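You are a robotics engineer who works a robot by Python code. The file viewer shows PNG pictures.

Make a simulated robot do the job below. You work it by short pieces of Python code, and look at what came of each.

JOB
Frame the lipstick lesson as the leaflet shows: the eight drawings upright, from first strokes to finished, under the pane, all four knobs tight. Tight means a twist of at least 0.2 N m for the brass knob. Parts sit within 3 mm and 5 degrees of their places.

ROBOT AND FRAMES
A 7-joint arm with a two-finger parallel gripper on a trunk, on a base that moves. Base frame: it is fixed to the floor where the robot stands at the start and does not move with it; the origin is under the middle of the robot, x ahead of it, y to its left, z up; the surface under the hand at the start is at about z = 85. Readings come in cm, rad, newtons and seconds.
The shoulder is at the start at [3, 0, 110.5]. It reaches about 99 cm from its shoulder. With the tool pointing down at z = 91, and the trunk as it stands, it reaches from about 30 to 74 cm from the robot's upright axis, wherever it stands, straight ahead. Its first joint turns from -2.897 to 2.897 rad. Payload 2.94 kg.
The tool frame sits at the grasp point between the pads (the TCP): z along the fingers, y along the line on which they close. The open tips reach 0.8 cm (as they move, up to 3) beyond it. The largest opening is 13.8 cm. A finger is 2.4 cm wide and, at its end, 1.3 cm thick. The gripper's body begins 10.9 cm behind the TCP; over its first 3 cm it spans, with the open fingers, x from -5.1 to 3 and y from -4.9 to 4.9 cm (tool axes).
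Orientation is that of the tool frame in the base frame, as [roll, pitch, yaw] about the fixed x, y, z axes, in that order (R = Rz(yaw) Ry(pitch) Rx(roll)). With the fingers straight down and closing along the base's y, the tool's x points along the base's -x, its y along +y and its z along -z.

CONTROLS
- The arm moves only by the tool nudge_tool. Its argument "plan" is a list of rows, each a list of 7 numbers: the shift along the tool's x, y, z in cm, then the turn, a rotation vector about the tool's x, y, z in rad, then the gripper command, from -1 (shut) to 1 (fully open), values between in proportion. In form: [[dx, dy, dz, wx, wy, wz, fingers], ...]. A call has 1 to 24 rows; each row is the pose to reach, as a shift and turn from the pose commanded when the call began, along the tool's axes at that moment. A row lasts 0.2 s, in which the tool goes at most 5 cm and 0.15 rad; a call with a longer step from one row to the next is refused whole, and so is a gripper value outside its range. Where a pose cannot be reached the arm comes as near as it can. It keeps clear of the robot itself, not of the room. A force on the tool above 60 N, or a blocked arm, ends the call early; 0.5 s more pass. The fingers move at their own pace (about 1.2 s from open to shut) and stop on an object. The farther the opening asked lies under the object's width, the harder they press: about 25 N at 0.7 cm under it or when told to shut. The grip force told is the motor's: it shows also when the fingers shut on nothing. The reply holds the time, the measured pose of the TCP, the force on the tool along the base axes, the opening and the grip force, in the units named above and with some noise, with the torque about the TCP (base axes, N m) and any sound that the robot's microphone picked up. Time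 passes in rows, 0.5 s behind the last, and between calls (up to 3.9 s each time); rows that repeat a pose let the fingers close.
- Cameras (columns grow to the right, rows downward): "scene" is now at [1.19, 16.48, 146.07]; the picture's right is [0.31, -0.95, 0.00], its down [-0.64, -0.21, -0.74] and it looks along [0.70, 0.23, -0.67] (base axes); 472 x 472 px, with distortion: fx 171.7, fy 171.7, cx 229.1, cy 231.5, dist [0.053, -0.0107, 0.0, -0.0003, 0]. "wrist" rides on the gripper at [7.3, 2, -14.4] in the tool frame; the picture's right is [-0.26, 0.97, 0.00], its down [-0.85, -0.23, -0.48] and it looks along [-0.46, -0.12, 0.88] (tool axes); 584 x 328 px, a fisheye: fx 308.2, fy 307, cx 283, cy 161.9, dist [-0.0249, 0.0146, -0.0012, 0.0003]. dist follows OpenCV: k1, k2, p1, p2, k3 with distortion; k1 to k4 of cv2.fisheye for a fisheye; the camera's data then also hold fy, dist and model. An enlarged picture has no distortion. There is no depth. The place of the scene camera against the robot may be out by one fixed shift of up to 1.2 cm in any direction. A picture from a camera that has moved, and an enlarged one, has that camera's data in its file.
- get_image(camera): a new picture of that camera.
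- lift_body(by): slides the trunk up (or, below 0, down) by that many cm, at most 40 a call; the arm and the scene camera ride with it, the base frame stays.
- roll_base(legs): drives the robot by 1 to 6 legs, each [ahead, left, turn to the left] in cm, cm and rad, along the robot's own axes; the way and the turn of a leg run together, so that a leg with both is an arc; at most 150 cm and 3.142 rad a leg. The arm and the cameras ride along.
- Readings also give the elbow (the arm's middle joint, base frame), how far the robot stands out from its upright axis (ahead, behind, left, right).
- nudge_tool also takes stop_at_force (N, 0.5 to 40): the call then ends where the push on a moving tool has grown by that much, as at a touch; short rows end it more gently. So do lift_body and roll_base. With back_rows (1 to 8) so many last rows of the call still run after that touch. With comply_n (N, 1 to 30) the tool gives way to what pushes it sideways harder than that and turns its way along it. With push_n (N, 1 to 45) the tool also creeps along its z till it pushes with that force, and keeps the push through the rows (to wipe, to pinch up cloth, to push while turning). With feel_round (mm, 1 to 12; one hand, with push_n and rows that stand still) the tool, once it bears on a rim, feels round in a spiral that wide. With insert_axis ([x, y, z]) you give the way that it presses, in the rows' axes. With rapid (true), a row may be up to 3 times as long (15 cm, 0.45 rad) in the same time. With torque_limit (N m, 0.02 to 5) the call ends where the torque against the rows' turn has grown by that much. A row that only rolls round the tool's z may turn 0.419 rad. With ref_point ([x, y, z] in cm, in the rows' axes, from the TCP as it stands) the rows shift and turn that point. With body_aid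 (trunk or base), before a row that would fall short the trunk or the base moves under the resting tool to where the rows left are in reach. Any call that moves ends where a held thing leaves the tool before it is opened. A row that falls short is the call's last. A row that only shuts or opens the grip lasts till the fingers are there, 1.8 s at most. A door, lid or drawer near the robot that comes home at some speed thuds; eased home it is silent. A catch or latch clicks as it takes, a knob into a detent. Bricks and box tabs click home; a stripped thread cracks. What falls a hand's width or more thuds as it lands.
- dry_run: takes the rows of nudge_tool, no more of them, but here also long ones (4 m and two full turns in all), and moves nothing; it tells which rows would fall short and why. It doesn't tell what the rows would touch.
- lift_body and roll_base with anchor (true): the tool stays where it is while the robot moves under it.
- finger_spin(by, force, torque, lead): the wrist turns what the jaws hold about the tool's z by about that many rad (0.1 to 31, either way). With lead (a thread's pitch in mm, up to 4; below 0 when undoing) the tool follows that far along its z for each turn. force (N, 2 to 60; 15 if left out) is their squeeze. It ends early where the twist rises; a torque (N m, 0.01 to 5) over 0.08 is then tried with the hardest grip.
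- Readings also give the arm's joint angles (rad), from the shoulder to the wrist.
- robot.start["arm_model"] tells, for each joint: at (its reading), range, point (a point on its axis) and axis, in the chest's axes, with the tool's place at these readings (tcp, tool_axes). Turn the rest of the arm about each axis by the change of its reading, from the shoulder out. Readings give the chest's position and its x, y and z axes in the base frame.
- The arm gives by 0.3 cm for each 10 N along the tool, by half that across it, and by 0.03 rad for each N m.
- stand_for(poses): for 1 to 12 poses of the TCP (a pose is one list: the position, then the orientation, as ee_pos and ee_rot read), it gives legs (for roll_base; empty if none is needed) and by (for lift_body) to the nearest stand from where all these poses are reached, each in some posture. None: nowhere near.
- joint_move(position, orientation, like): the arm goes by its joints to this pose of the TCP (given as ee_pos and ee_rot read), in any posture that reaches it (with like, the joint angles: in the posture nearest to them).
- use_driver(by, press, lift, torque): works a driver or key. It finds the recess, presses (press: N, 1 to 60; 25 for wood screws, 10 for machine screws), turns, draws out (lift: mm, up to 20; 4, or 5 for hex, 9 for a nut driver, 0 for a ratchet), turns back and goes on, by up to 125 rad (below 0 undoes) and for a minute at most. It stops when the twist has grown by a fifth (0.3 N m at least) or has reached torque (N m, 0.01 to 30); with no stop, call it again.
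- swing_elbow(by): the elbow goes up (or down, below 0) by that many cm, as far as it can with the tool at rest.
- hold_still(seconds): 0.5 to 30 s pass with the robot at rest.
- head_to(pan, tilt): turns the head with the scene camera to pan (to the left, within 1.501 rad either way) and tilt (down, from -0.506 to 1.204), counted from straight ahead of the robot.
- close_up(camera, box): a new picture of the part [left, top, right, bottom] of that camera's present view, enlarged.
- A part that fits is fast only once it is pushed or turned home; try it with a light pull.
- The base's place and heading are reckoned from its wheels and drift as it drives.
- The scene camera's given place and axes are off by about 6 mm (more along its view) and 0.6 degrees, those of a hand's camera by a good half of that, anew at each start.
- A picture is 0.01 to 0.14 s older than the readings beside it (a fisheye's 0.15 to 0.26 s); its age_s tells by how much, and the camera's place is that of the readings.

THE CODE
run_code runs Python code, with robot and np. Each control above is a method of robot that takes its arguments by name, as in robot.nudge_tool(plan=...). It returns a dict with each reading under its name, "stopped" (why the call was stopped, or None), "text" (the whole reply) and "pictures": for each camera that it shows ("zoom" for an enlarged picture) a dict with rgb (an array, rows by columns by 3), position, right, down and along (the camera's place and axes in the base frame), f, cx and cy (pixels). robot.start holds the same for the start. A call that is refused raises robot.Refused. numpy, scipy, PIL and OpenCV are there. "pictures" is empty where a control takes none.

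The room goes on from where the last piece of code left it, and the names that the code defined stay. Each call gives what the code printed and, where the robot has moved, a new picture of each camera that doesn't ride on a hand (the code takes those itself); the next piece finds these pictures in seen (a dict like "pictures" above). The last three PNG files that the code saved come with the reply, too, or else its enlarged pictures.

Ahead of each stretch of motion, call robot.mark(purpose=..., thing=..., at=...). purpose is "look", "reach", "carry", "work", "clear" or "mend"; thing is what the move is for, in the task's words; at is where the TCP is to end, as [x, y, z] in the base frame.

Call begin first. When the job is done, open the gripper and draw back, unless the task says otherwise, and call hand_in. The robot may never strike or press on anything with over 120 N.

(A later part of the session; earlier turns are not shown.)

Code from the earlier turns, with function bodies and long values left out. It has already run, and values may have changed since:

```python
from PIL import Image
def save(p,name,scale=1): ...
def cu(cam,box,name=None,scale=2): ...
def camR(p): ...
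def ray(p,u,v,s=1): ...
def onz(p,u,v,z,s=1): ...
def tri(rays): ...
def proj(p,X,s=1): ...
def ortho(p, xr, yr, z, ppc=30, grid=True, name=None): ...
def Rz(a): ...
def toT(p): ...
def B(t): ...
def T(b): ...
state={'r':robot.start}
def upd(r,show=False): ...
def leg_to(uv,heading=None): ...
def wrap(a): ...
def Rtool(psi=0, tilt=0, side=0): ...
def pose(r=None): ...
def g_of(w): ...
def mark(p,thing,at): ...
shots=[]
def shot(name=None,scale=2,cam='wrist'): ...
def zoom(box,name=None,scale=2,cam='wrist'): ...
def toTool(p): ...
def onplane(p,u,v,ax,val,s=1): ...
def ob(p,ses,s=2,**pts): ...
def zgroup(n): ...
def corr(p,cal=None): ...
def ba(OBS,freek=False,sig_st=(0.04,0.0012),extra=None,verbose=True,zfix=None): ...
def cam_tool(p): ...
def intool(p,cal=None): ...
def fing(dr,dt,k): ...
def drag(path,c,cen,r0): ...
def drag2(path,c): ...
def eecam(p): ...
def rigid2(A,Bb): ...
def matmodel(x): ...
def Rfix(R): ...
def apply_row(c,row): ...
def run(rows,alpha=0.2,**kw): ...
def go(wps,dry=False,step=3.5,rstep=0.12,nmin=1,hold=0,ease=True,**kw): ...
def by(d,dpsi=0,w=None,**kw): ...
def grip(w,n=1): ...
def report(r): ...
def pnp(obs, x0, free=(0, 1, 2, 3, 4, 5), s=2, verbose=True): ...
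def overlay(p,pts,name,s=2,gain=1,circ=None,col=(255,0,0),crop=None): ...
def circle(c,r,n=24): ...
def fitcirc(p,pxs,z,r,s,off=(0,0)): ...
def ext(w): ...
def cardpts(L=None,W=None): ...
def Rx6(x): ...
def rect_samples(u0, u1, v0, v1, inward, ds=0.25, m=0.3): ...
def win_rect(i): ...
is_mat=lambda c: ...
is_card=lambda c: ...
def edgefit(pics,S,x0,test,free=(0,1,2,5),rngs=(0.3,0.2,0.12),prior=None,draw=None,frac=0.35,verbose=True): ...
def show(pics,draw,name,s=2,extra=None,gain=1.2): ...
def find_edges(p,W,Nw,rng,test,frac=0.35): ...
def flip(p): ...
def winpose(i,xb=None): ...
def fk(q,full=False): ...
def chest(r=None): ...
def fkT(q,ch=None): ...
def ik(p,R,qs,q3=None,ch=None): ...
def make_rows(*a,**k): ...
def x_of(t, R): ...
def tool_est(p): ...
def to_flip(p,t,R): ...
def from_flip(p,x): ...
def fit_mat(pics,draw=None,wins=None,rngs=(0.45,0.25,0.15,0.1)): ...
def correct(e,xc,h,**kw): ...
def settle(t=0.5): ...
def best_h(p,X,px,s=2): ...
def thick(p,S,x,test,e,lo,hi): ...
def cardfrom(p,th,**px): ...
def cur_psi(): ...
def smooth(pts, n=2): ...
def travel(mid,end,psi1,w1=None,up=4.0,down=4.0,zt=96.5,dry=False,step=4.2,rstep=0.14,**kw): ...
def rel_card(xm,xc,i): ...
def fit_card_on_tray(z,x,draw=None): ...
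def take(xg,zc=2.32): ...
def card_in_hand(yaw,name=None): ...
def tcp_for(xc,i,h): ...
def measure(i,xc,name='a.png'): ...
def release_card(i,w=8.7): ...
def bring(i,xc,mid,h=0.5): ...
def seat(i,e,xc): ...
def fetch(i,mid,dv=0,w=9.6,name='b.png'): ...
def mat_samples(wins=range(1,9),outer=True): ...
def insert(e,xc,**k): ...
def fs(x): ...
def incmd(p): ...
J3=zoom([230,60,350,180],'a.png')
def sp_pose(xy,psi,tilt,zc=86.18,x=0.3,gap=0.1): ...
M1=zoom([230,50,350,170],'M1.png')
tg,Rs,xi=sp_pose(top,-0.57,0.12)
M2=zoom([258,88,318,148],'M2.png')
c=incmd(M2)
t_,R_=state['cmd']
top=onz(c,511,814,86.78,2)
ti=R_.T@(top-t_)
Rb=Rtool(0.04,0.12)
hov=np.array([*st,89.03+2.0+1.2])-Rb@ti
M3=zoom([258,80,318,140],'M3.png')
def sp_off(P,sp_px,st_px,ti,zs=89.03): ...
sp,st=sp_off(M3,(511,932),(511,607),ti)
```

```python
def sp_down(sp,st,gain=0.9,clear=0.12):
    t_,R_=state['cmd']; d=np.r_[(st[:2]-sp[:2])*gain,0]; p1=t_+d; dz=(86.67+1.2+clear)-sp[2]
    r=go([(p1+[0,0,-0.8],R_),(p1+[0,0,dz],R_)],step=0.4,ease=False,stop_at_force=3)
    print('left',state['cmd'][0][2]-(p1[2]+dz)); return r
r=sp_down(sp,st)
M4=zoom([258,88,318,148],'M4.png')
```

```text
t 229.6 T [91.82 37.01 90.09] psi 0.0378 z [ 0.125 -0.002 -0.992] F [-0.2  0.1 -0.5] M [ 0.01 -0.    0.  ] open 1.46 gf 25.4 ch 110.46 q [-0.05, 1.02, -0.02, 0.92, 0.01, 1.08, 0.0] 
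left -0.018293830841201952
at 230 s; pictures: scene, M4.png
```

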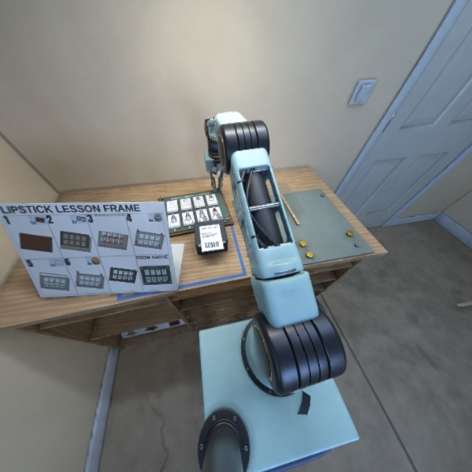

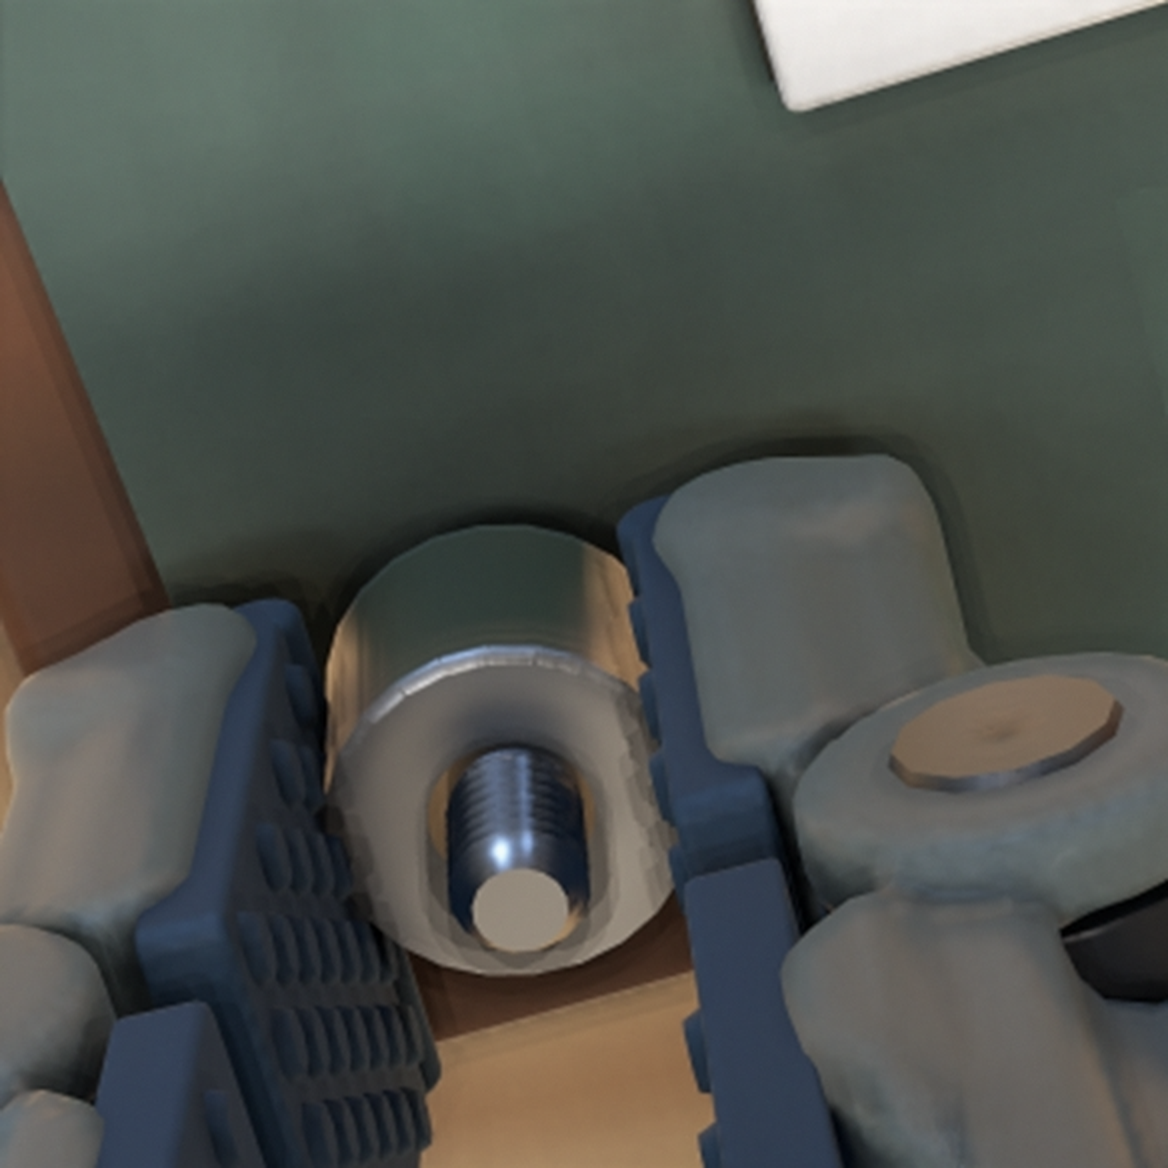

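```python
p,R=state['cmd']
tg,Rs,xi=sp_pose([79.95,-15.2],-0.68,0.21)
rr=go([(p+[0,0,3],R),(tg+[0,0,4],Rs),(tg,Rs)],dry=True,step=12,rstep=0.4)
assert 'every row' in rr['text']
mark('clear','spacer',p+[0,0,3.5])
r=grip(2.1)
M5=zoom([258,88,318,148],'M5.png')
mark('reach','spacer',tg)
r=go([(p+[0,0,2.8],R,2.1),(p+[-0.5,-2,4.3],R,2.2),(tg+[0.3,3,4.5],Rs,2.6),(tg+[0,0,2.0],Rs,2.6)],step=4.0)
settle()
N1=zoom([230,50,350,170],'N1.png')
```

```text
7 every row is in reach
t 230.2 T [91.81 36.99 90.1 ] psi 0.0378 z [ 0.125 -0.002 -0.992] F [ 0.3  0.1 -0.4] M [-0.    0.03  0.  ] open 2.14 gf 0.1 ch 110.46 q [-0.05, 1.02, -0.02, 0.92, 0.01, 1.08, 0.0] 
   > mean force: [0.05, 0.04, 0.01]
t 234.1 T [ 79.74 -14.99  91.14] psi -0.6767 z [ 0.165 -0.133 -0.977] F [0.1 0.2 0.3] M [-0.01 -0.01  0.  ] open 2.57 gf 0.0 ch 110.46 q [0.67, 1.18, -0.16, 0.58, 0.16, 1.17, -0.08]
at 235 s; pictures: scene, M5.png, N1.png
```

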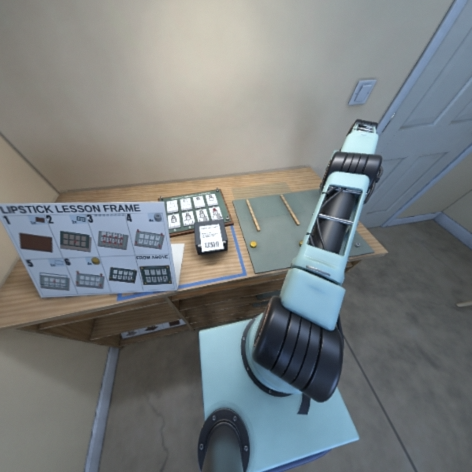

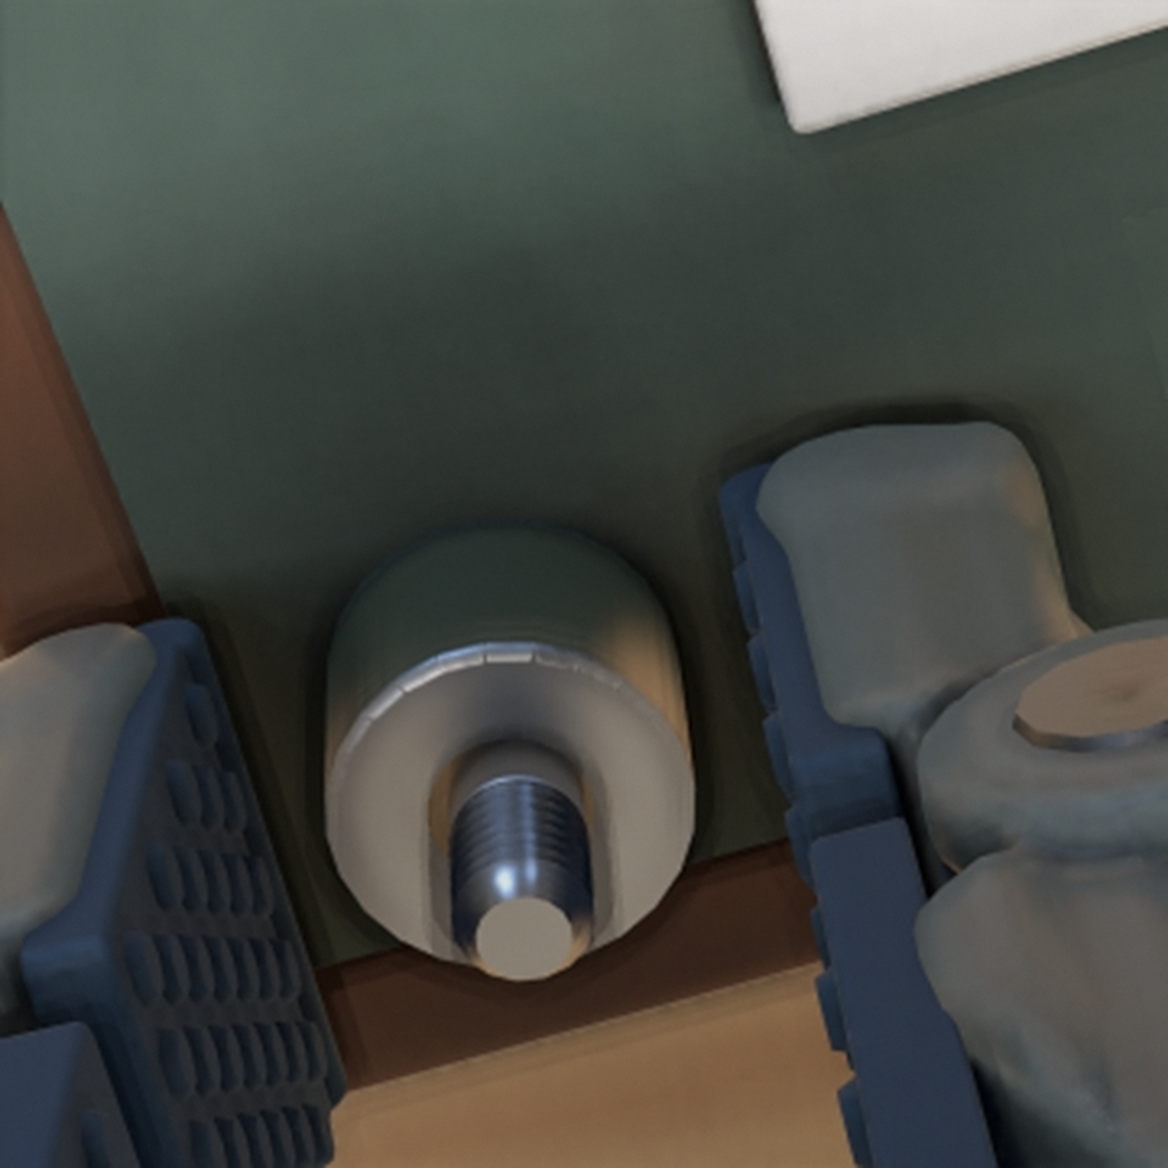

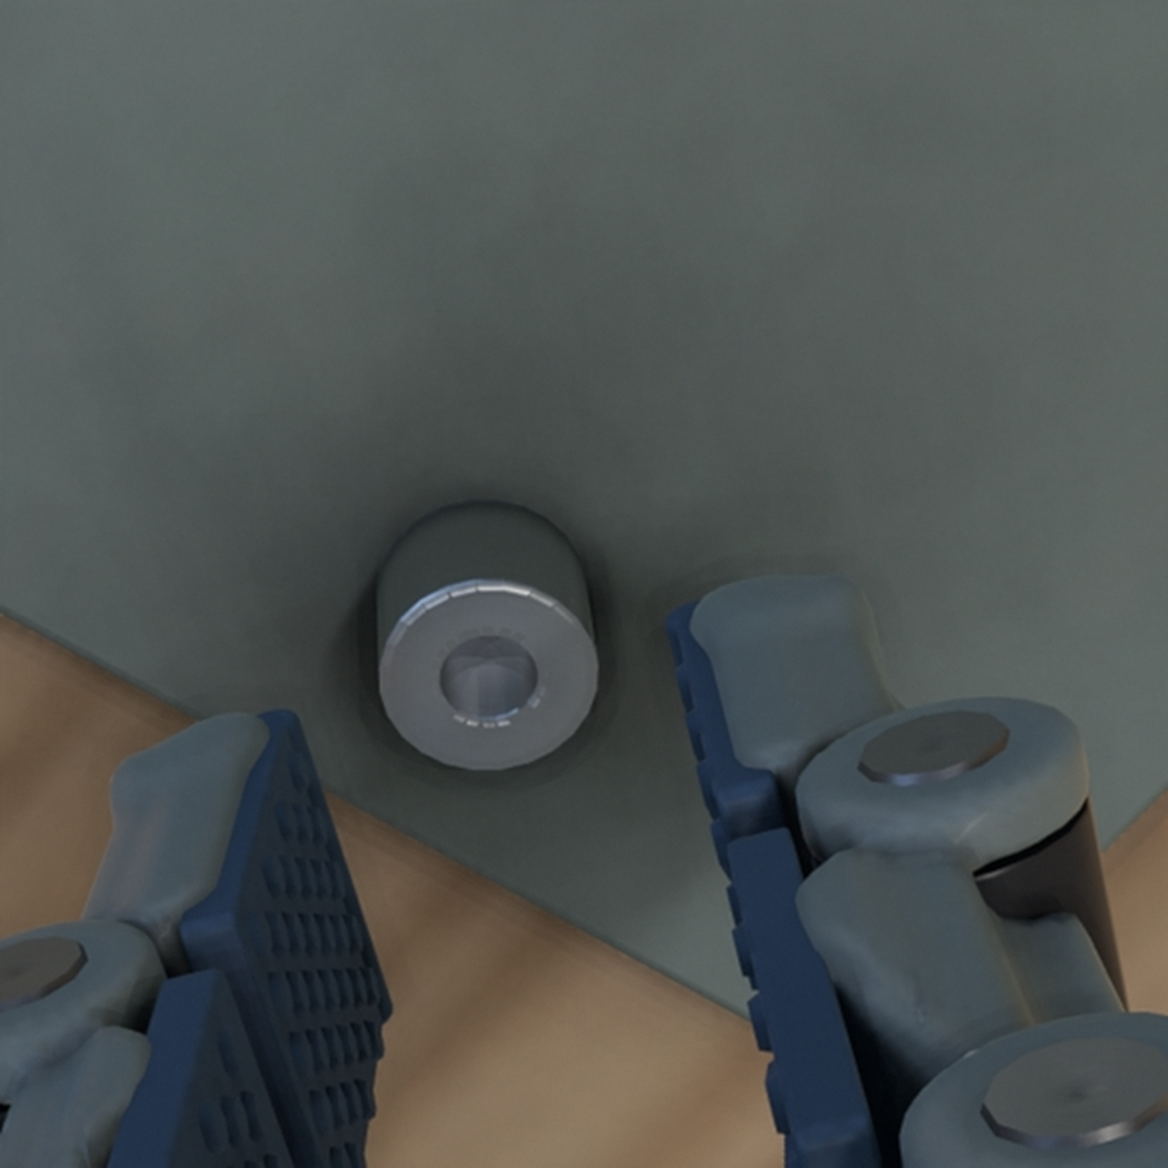

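```python
c=incmd(N1); top=onz(c,488,676,86.78,2); print(top, np.linalg.norm(onz(c,379,676,86.78,2)-onz(c,598,676,86.78,2)))
tg,Rs,xi=sp_pose(top,-0.68,0.21,gap=0.08); print(tg)
r=go([(tg+[0,0,1.2],Rs,2.4),(tg,Rs,2.1)],step=0.5,stop_at_force=3)
r=grip(0)
settle()
N2=zoom([258,88,318,148],'N2.png')
```

```text
[ 79.878 -15.272  86.78 ] 1.5889123769485884
[ 79.646 -15.084  89.02 ]
t 236.3 T [ 79.44 -14.99  89.01] psi -0.6839 z [ 0.159 -0.132 -0.978] F [0.2 0.6 1.1] M [0. 0. 0.] open 2.12 gf 0.2 ch 110.46 q [0.67, 1.21, -0.16, 0.59, 0.16, 1.14, -0.07] 
t 237.3 T [ 79.45 -14.99  89.  ] psi -0.6839 z [ 0.159 -0.132 -0.978] F [ 0.1 -0.  -0.6] M [0.01 0.03 0.03] open 1.62 gf 24.0 ch 110.46 q [0.67, 1.21, -0.16, 0.59, 0.16, 1.14, -0.07] 
   > mean force: [-0.01, 0.16, -0.11]
at 238 s; pictures: scene, N2.png
```

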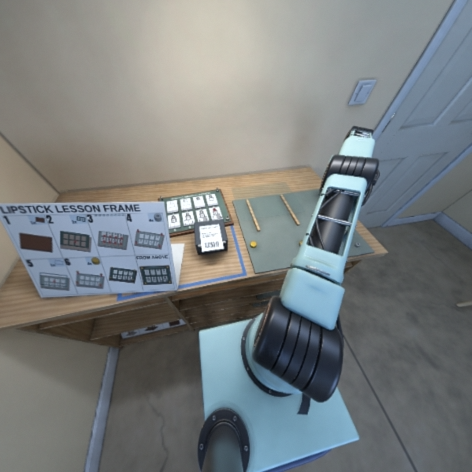

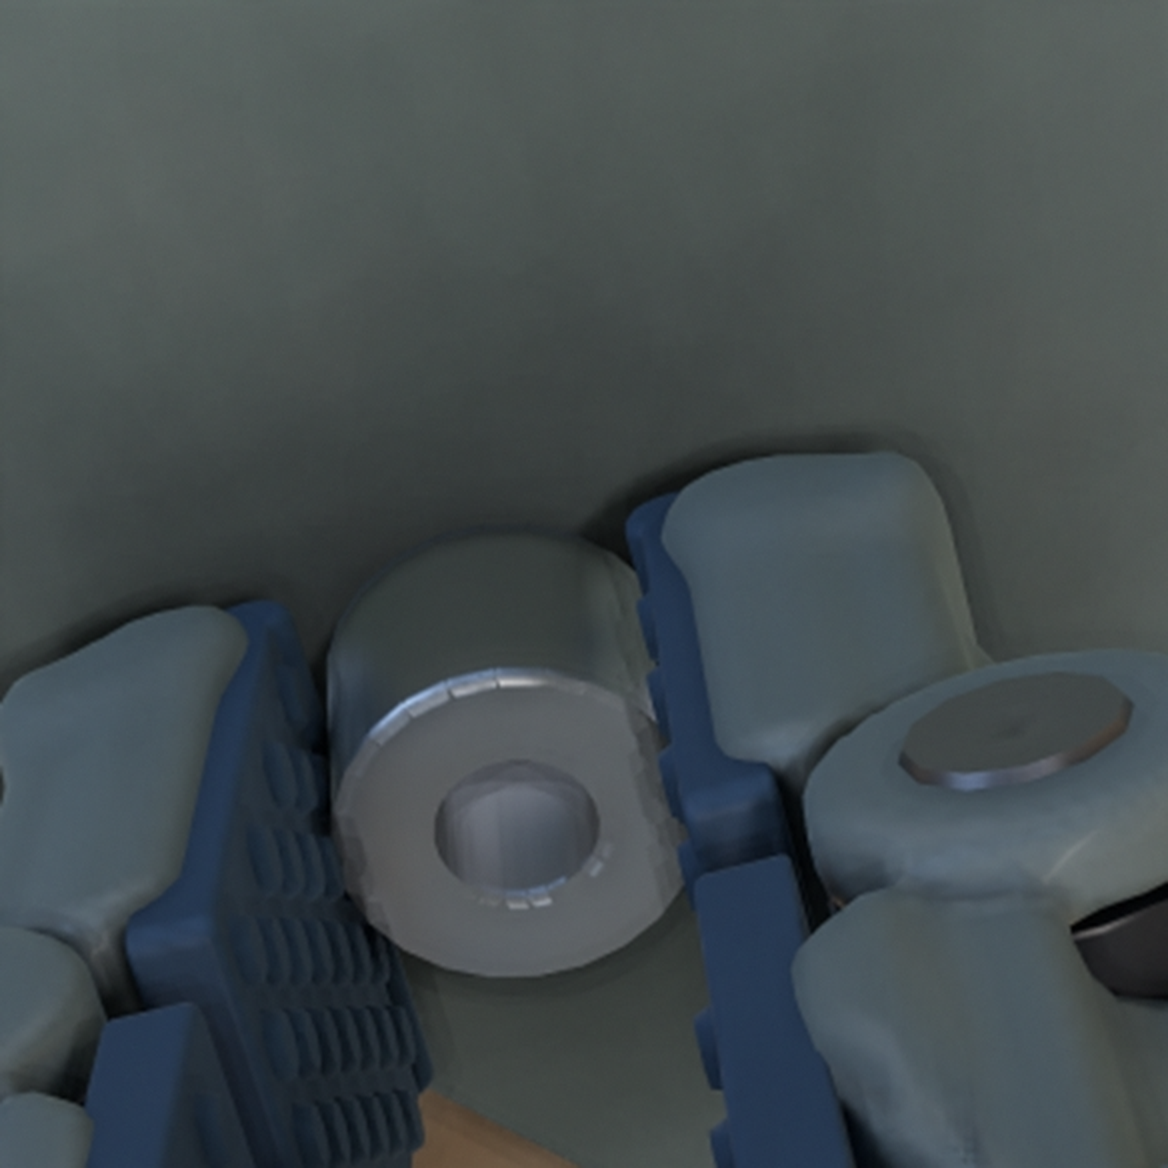

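```python
r=settle(1.0); report(r)
N3=zoom([258,88,318,148],'N3.png')
```

```text
t 238.8 T [ 79.45 -14.99  89.  ] psi -0.6839 z [ 0.159 -0.132 -0.978] F [-0.2  0.3 -0.1] M [ 0.01  0.04 -0.02] open 1.62 gf 25.4 ch 110.46 q [0.67, 1.21, -0.16, 0.59, 0.16, 1.14, -0.07] 
   > mean force: [-0.03, 0.12, -0.09]
at 239 s; pictures: scene, N3.png
```

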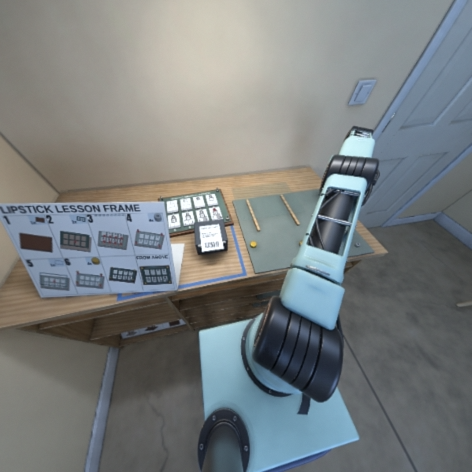

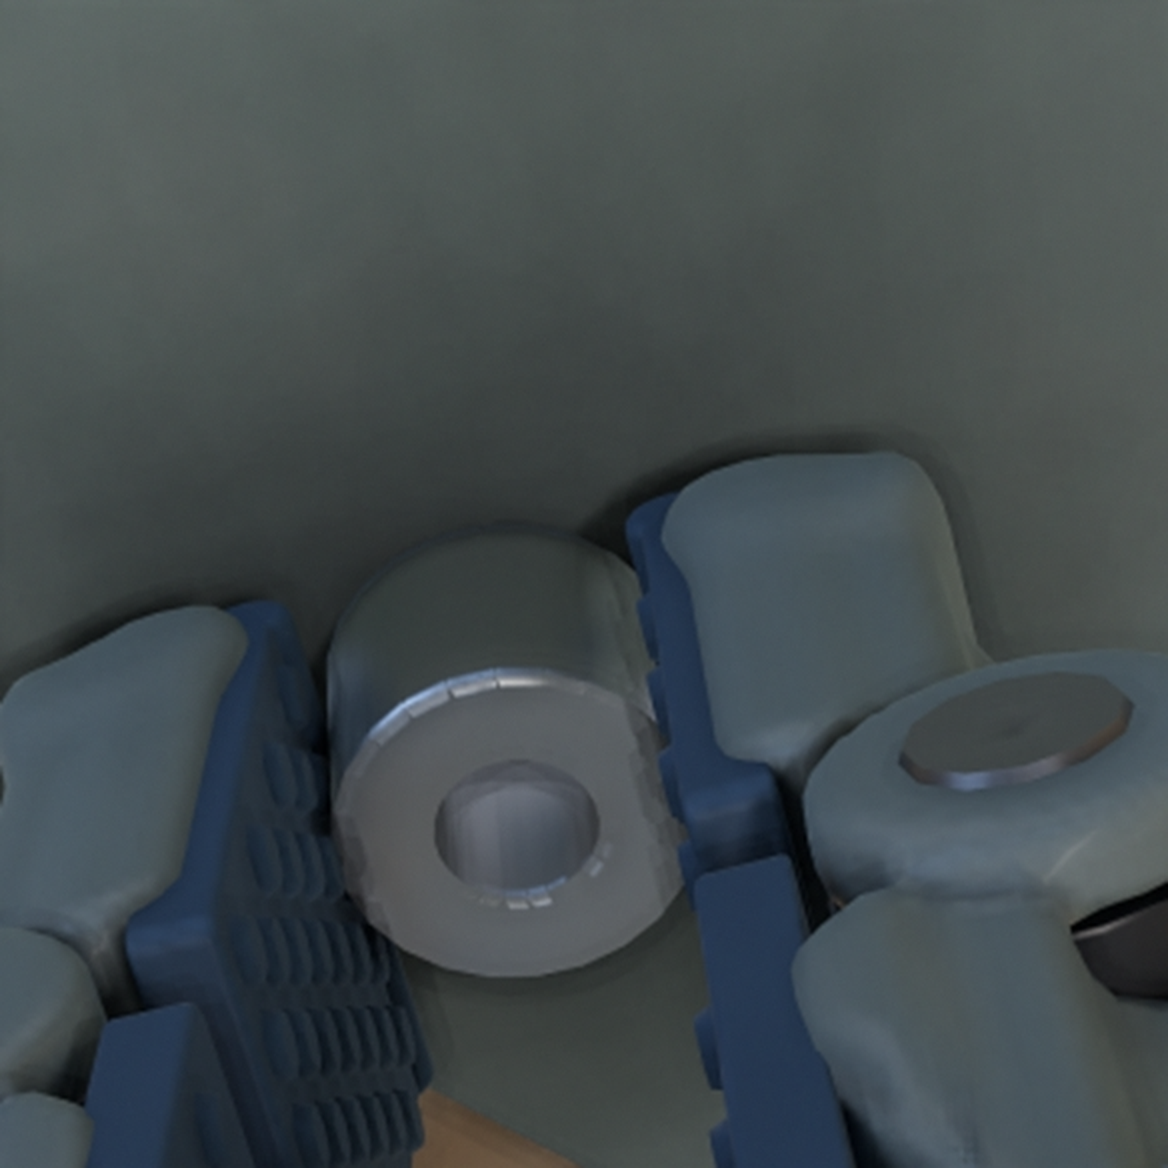

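```python
i3=J3['id']; print(i3,len(shots))
ims=[]
for s_ in shots[i3-12:i3]:
    im=Image.fromarray(s_['rgb']).resize((390,390)); ims.append(np.array(im)); print(s_['id'],s_['rgb'].shape,round(s_['f']),s_['tool'][0].round(1))
Image.fromarray(np.vstack([np.hstack(ims[k*4:k*4+4]) for k in range(3)])).save('m.png')
```

```text
144 172
132 (472, 472, 3) 2703 [68.  25.2 96.3]
133 (584, 584, 3) 1729 [68.  25.2 96.3]
134 (328, 584, 3) 308 [65.5 20.  95.4]
135 (584, 584, 3) 1151 [65.5 20.  95.4]
136 (584, 584, 3) 1418 [65.7 19.4 90.5]
137 (584, 584, 3) 1418 [65.7 19.5 88.7]
138 (584, 584, 3) 2179 [65.8 19.4 88.8]
139 (584, 584, 3) 2179 [65.7 19.4 89.7]
140 (584, 584, 3) 2179 [65.7 19.4 89.7]
141 (328, 584, 3) 308 [69.5 25.7 97.5]
142 (584, 584, 3) 1928 [69.5 25.7 97.5]
143 (584, 584, 3) 2179 [69.5 25.7 97.5]
at 239 s; pictures: m.png
```

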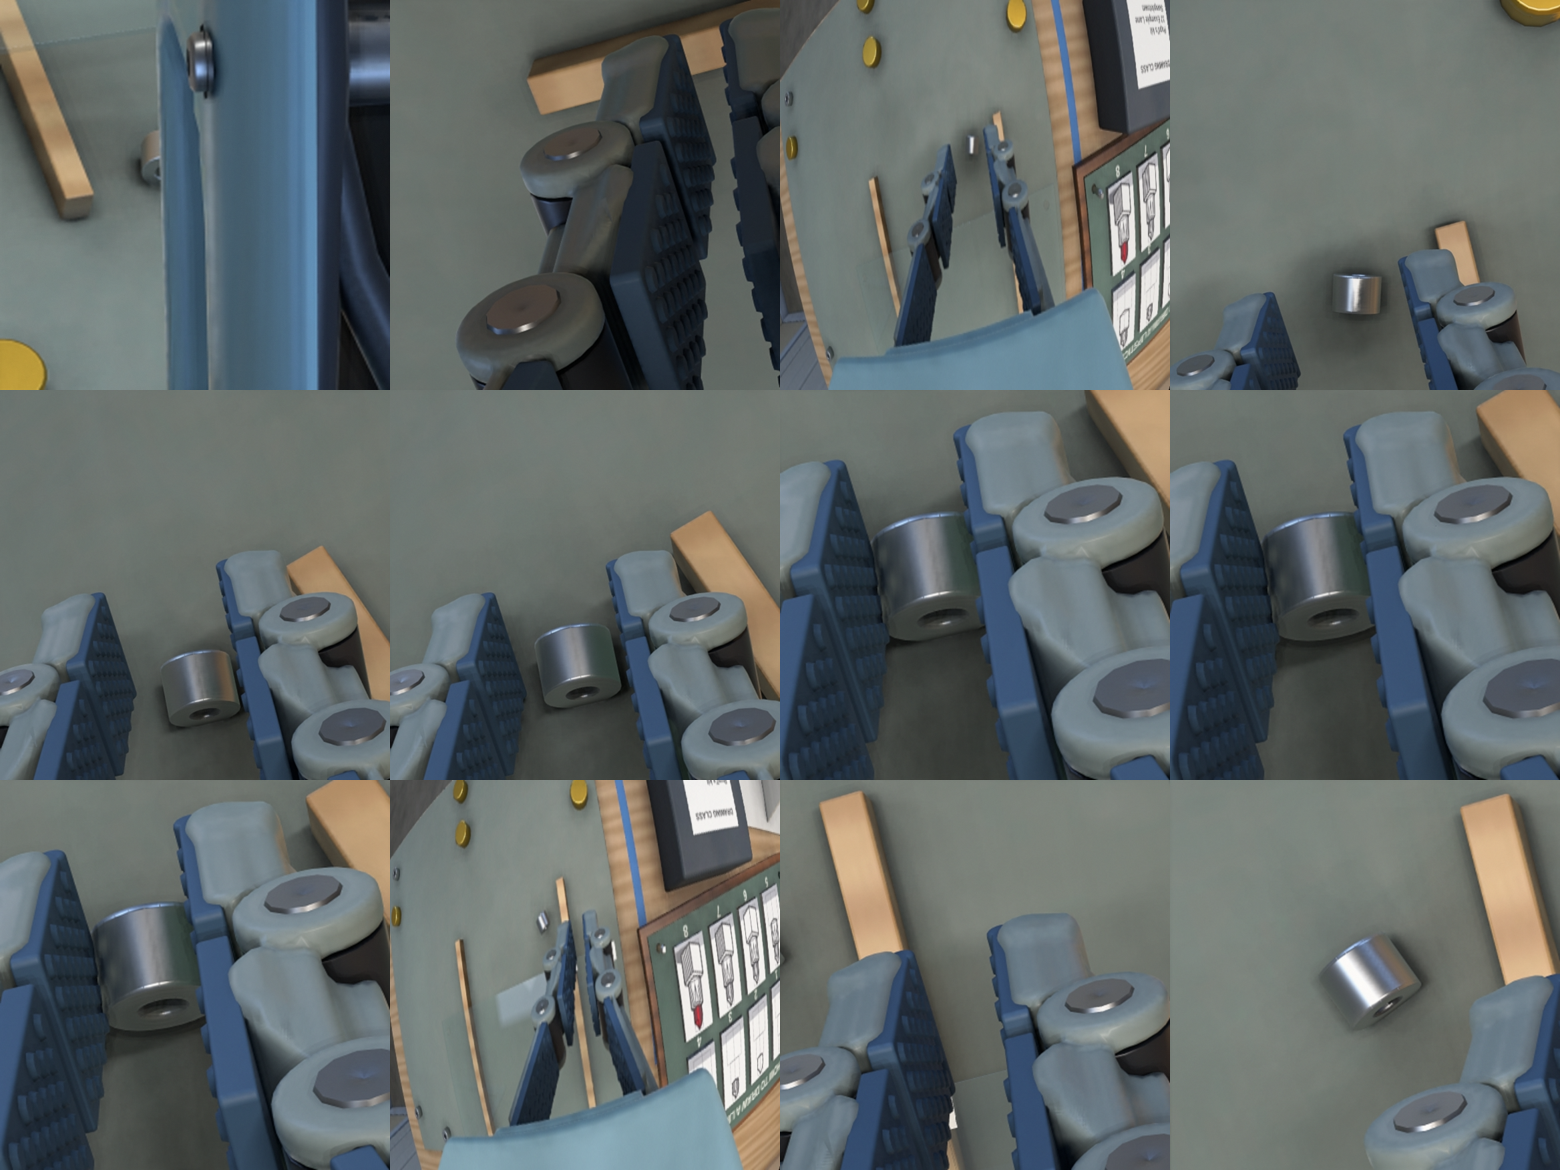

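```python
c=incmd(N3); t_,R_=state['cmd']; top=onz(c,516,826,86.78,2); print(top)
tg,Rs,xi=sp_pose(top,-0.68+0.37,0.21,gap=0.08); print(tg,t_)
tg[2]=t_[2]
mark('reach','spacer',tg)
r=go([(t_,R_,2.05)],nmin=1)
r=go([(tg,Rs,2.05)],rstep=0.13,hold=1)
r=grip(0)
settle()
N4=zoom([258,88,318,148],'N4.png')
```

```text
[ 79.847 -15.274  86.78 ]
[ 79.562 -15.183  89.02 ] [ 79.598 -15.062  89.017]
t 239.4 T [ 79.45 -14.99  89.01] psi -0.6839 z [ 0.159 -0.132 -0.978] F [-0.4  0.5  0.4] M [ 0.01 -0.01 -0.01] open 2.08 gf 0.1 ch 110.46 q [0.67, 1.21, -0.16, 0.59, 0.16, 1.14, -0.07] 
   > mean force: [-0.32, 0.02, -0.35]
t 240.8 T [ 79.65 -15.18  88.95] psi -0.3095 z [ 0.196 -0.063 -0.979] F [-0.9  0.1  0.6] M [-0.02  0.02  0.02] open 2.08 gf 0.0 ch 110.46 q [0.74, 1.25, -0.06, 0.5, 0.16, 1.2, -0.47] 
t 241.5 T [ 79.64 -15.19  88.94] psi -0.3095 z [ 0.196 -0.063 -0.979] F [0.2 0.  0.4] M [-0.01 -0.02 -0.03] open 1.52 gf 24.4 ch 110.46 q [0.74, 1.25, -0.06, 0.5, 0.16, 1.2, -0.47] 
   > mean force: [0.0, -0.14, 0.11]
at 242 s; pictures: scene, N4.png
```

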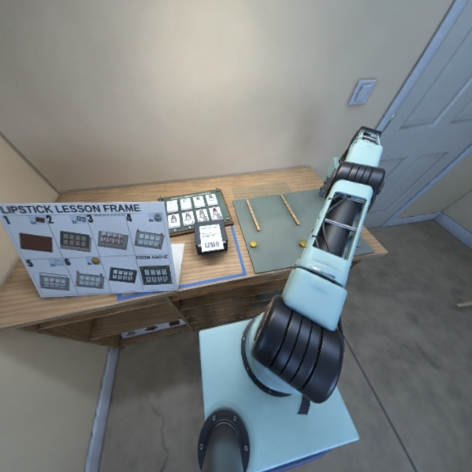

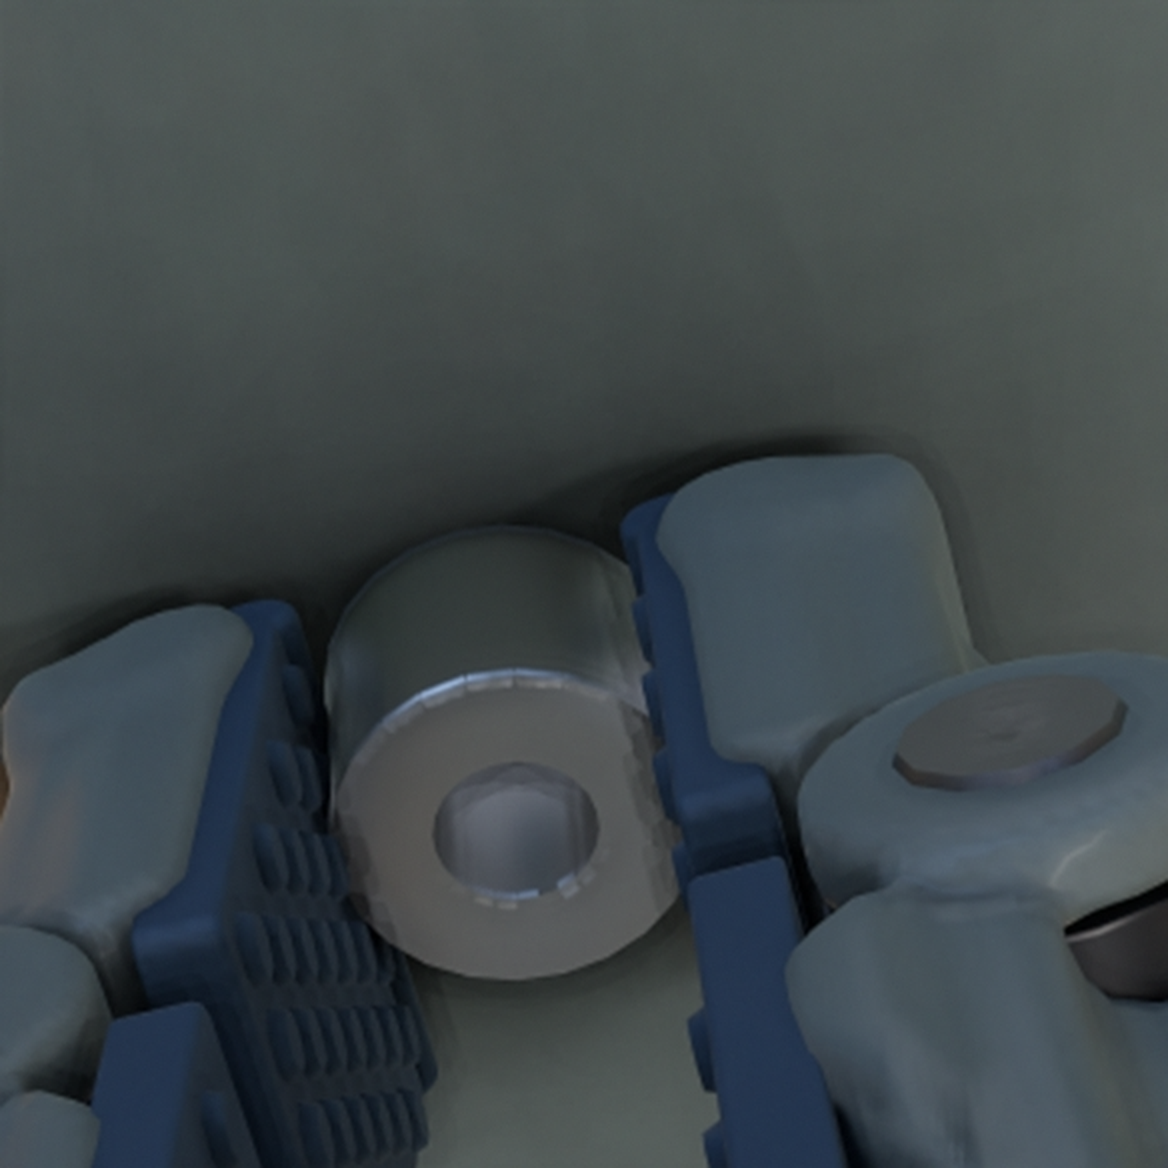

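```python
c=incmd(N4); t_,R_=state['cmd']; top=onz(c,515,828,86.78,2); ti=R_.T@(top-t_); print(ti)
Rb=Rtool(0.41,0.21); st=np.array([89.6,64.35])
hov=np.array([*st,89.03+1.8+1.2])-Rb@ti
mark('carry','spacer',hov-[0,0,4.1])
wps=[(t_+[0,0,0.8],R_),(t_+[0.0,1.8,3.0],R_),([84.5,28,93.2],Rtool(0.08,0.21)),(hov+[-0.3,-2,0],Rtool(0.39,0.21)),(hov,Rb)]
rr=go(wps,dry=True,step=8,rstep=0.3); assert 'every row' in rr['text']
r=go(wps,step=2.1)
settle()
N5=zoom([258,80,318,140],'N5.png')
```

```text
[ 0.14  -0.013  2.25 ]
12 every row is in reach
t 247.3 T [85.04 32.02 93.4 ] psi 0.1113 z [ 0.204  0.021 -0.979] F [-1.2 -0.8 -0.1] M [ 0.03  0.   -0.02] open 1.52 gf 24.9 ch 110.46 q [0.06, 0.7, 0.02, 1.43, 0.03, 0.81, -0.17] 
t 250.9 T [89.41 64.19 94.21] psi 0.4079 z [ 0.188  0.083 -0.979] F [ 0.9  0.9 -1.4] M [ 0.01 -0.    0.01] open 1.52 gf 25.1 ch 110.46 q [-0.39, 1.07, 0.06, 0.71, -0.07, 1.16, 0.04]
at 251 s; pictures: scene, N5.png
```

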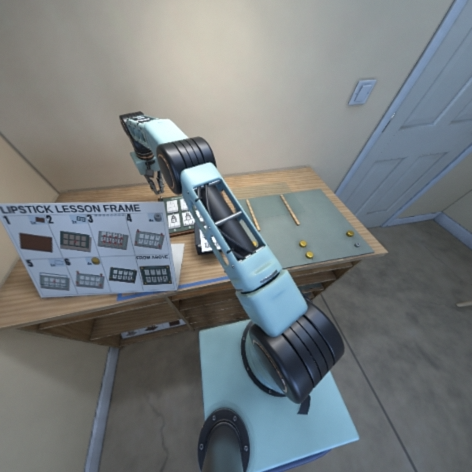

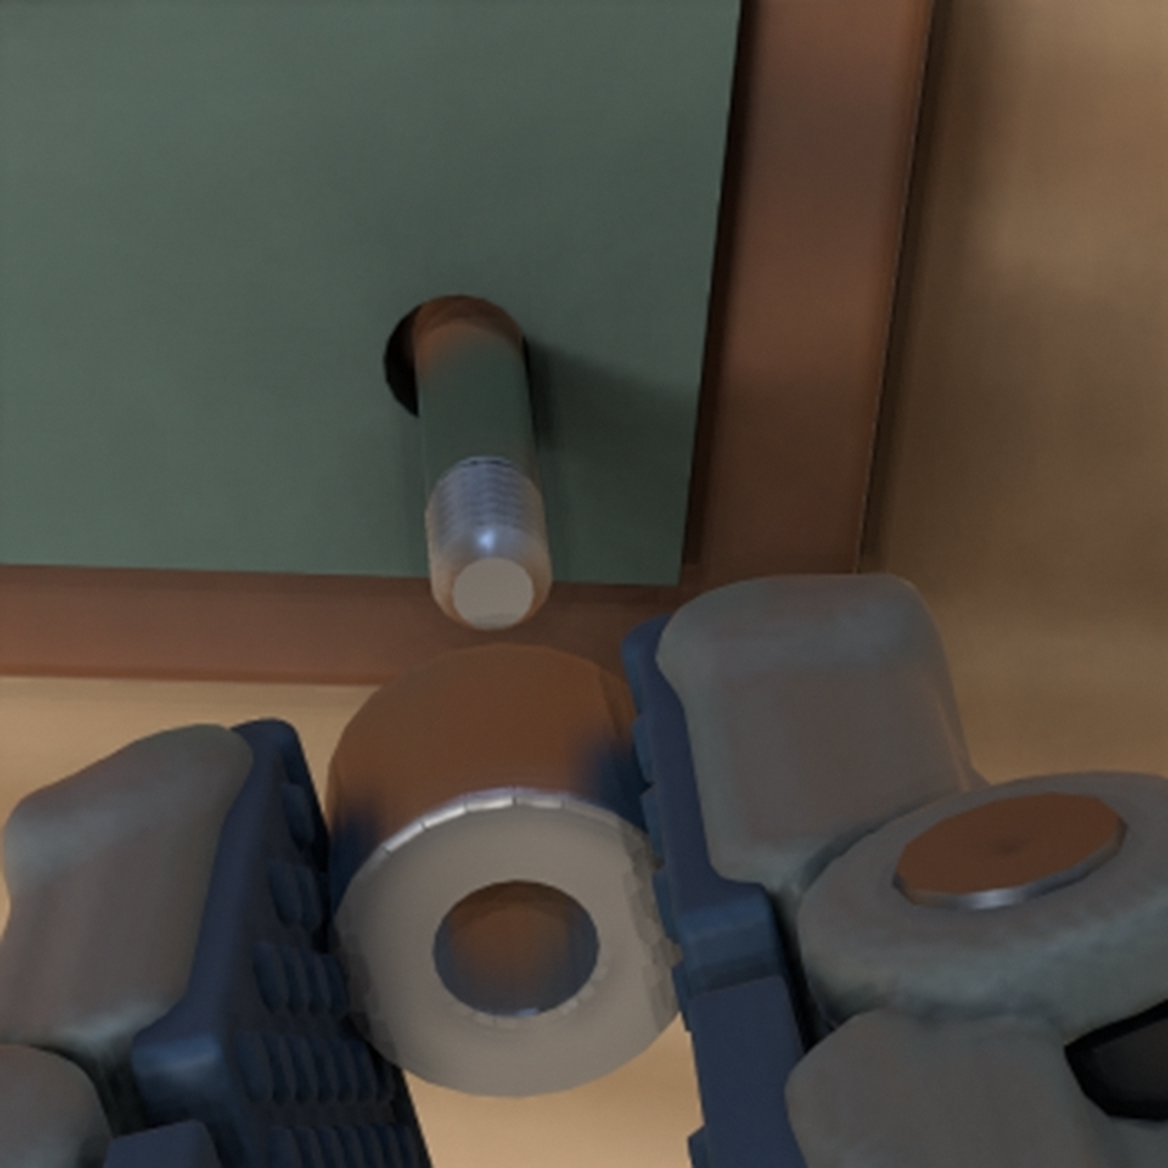

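```python
sp,st=sp_off(N5,(515,947),(492,592),ti)
```

```text
spacer [89.62  64.34  92.029] stud [89.624 64.391 89.03 ] d [0.005 0.051]
at 251 s; pictures: o.png
```

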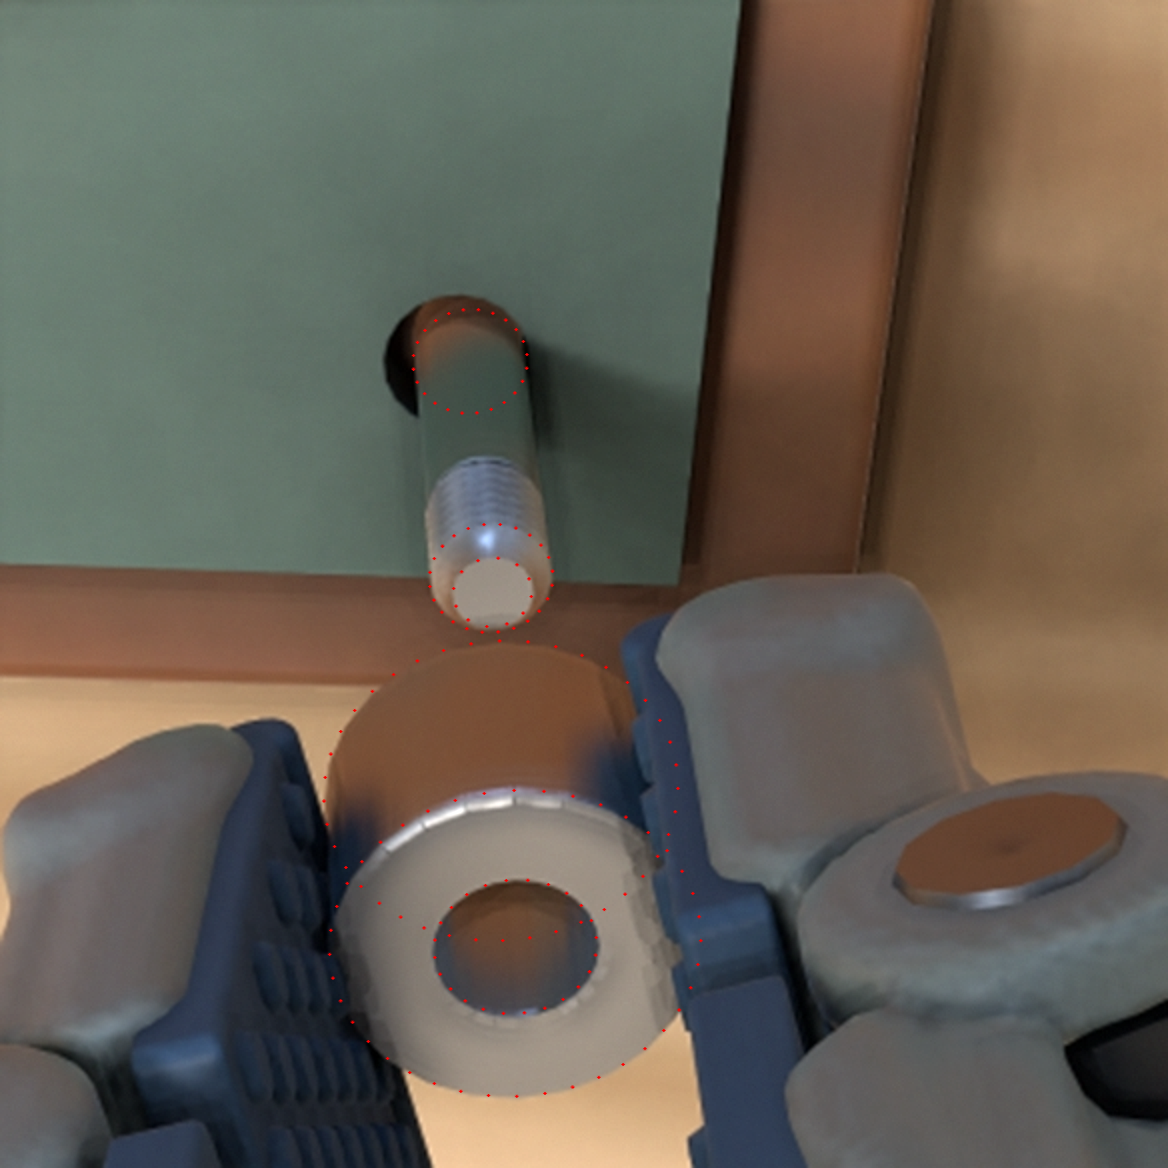

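```python
r=sp_down(sp,st)
N6=zoom([258,88,318,148],'N6.png')
```

```text
t 253.9 T [89.31 64.17 90.15] psi 0.4063 z [ 0.187  0.084 -0.979] F [-0.3 -0.1  0.2] M [-0.02 -0.03  0.04] open 1.48 gf 24.9 ch 110.46 q [-0.39, 1.1, 0.06, 0.76, -0.07, 1.07, 0.05] 
left -0.014072616444408936
at 254 s; pictures: scene, N6.png
```

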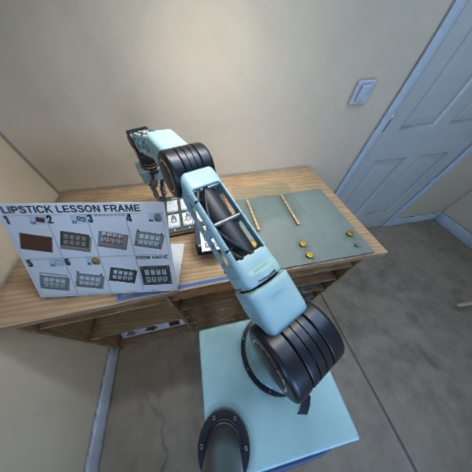

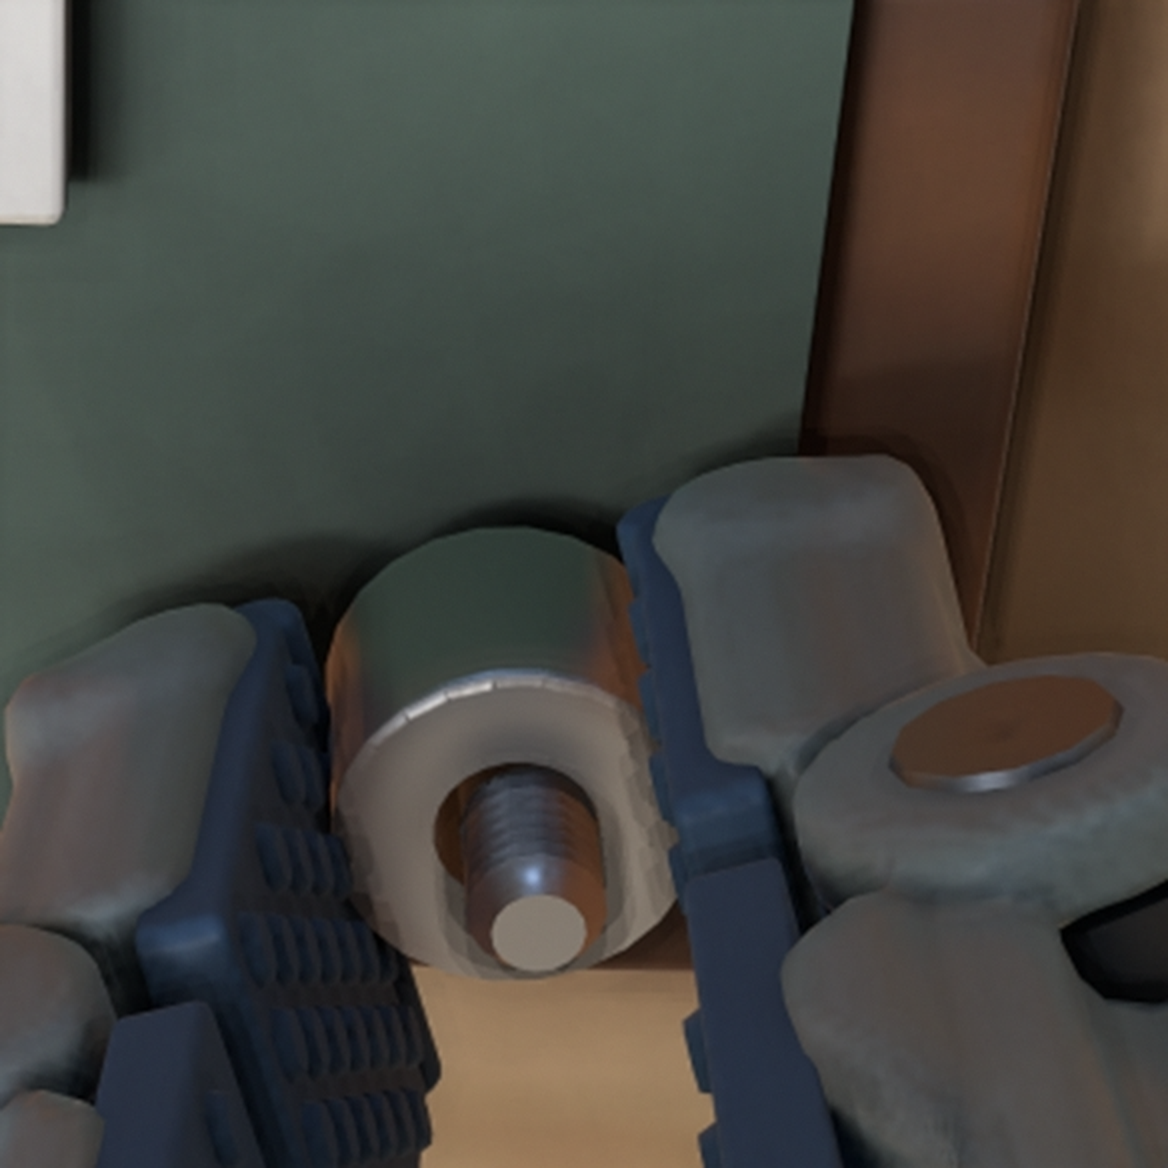

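```python
p,R=state['cmd']
tg=np.array([49.3,-12.85,88.86]); Rs=Rtool(-1.3)
wps=[(p+[0,0,2.8],R,2.1),(p+[-1.2,-2,4.6],R,2.2),(tg+[1.5,3,4.6],Rs,2.6),(tg+[0,0,2.0],Rs,2.6)]
rr=go(wps,dry=True,step=12,rstep=0.4); assert 'every row' in rr['text']
mark('clear','spacer',p+[0,0,3.5])
r=grip(2.1)
N7=zoom([258,88,318,148],'N7.png')
mark('reach','spacer',tg)
r=go(wps,step=4.3,rstep=0.13)
settle()
O1=zoom([230,50,350,170],'O1.png')
```

```text
9 every row is in reach
t 254.5 T [89.3  64.18 90.17] psi 0.4063 z [ 0.187  0.084 -0.979] F [ 0.2  0.  -0.2] M [ 0.01 -0.01 -0.02] open 2.11 gf 0.1 ch 110.46 q [-0.39, 1.1, 0.06, 0.76, -0.07, 1.07, 0.05] 
   > mean force: [0.35, -0.08, -0.06]
t 259.6 T [ 49.4  -12.93  90.77] psi -1.3016 z [ 0.     0.005 -1.   ] F [ 1.  -0.4  0.3] M [ 0.03 -0.02 -0.01] open 2.64 gf 0.0 ch 110.45 q [0.75, 0.69, -0.44, 1.6, 0.35, 0.94, -0.0]
at 260 s; pictures: scene, N7.png, O1.png
```

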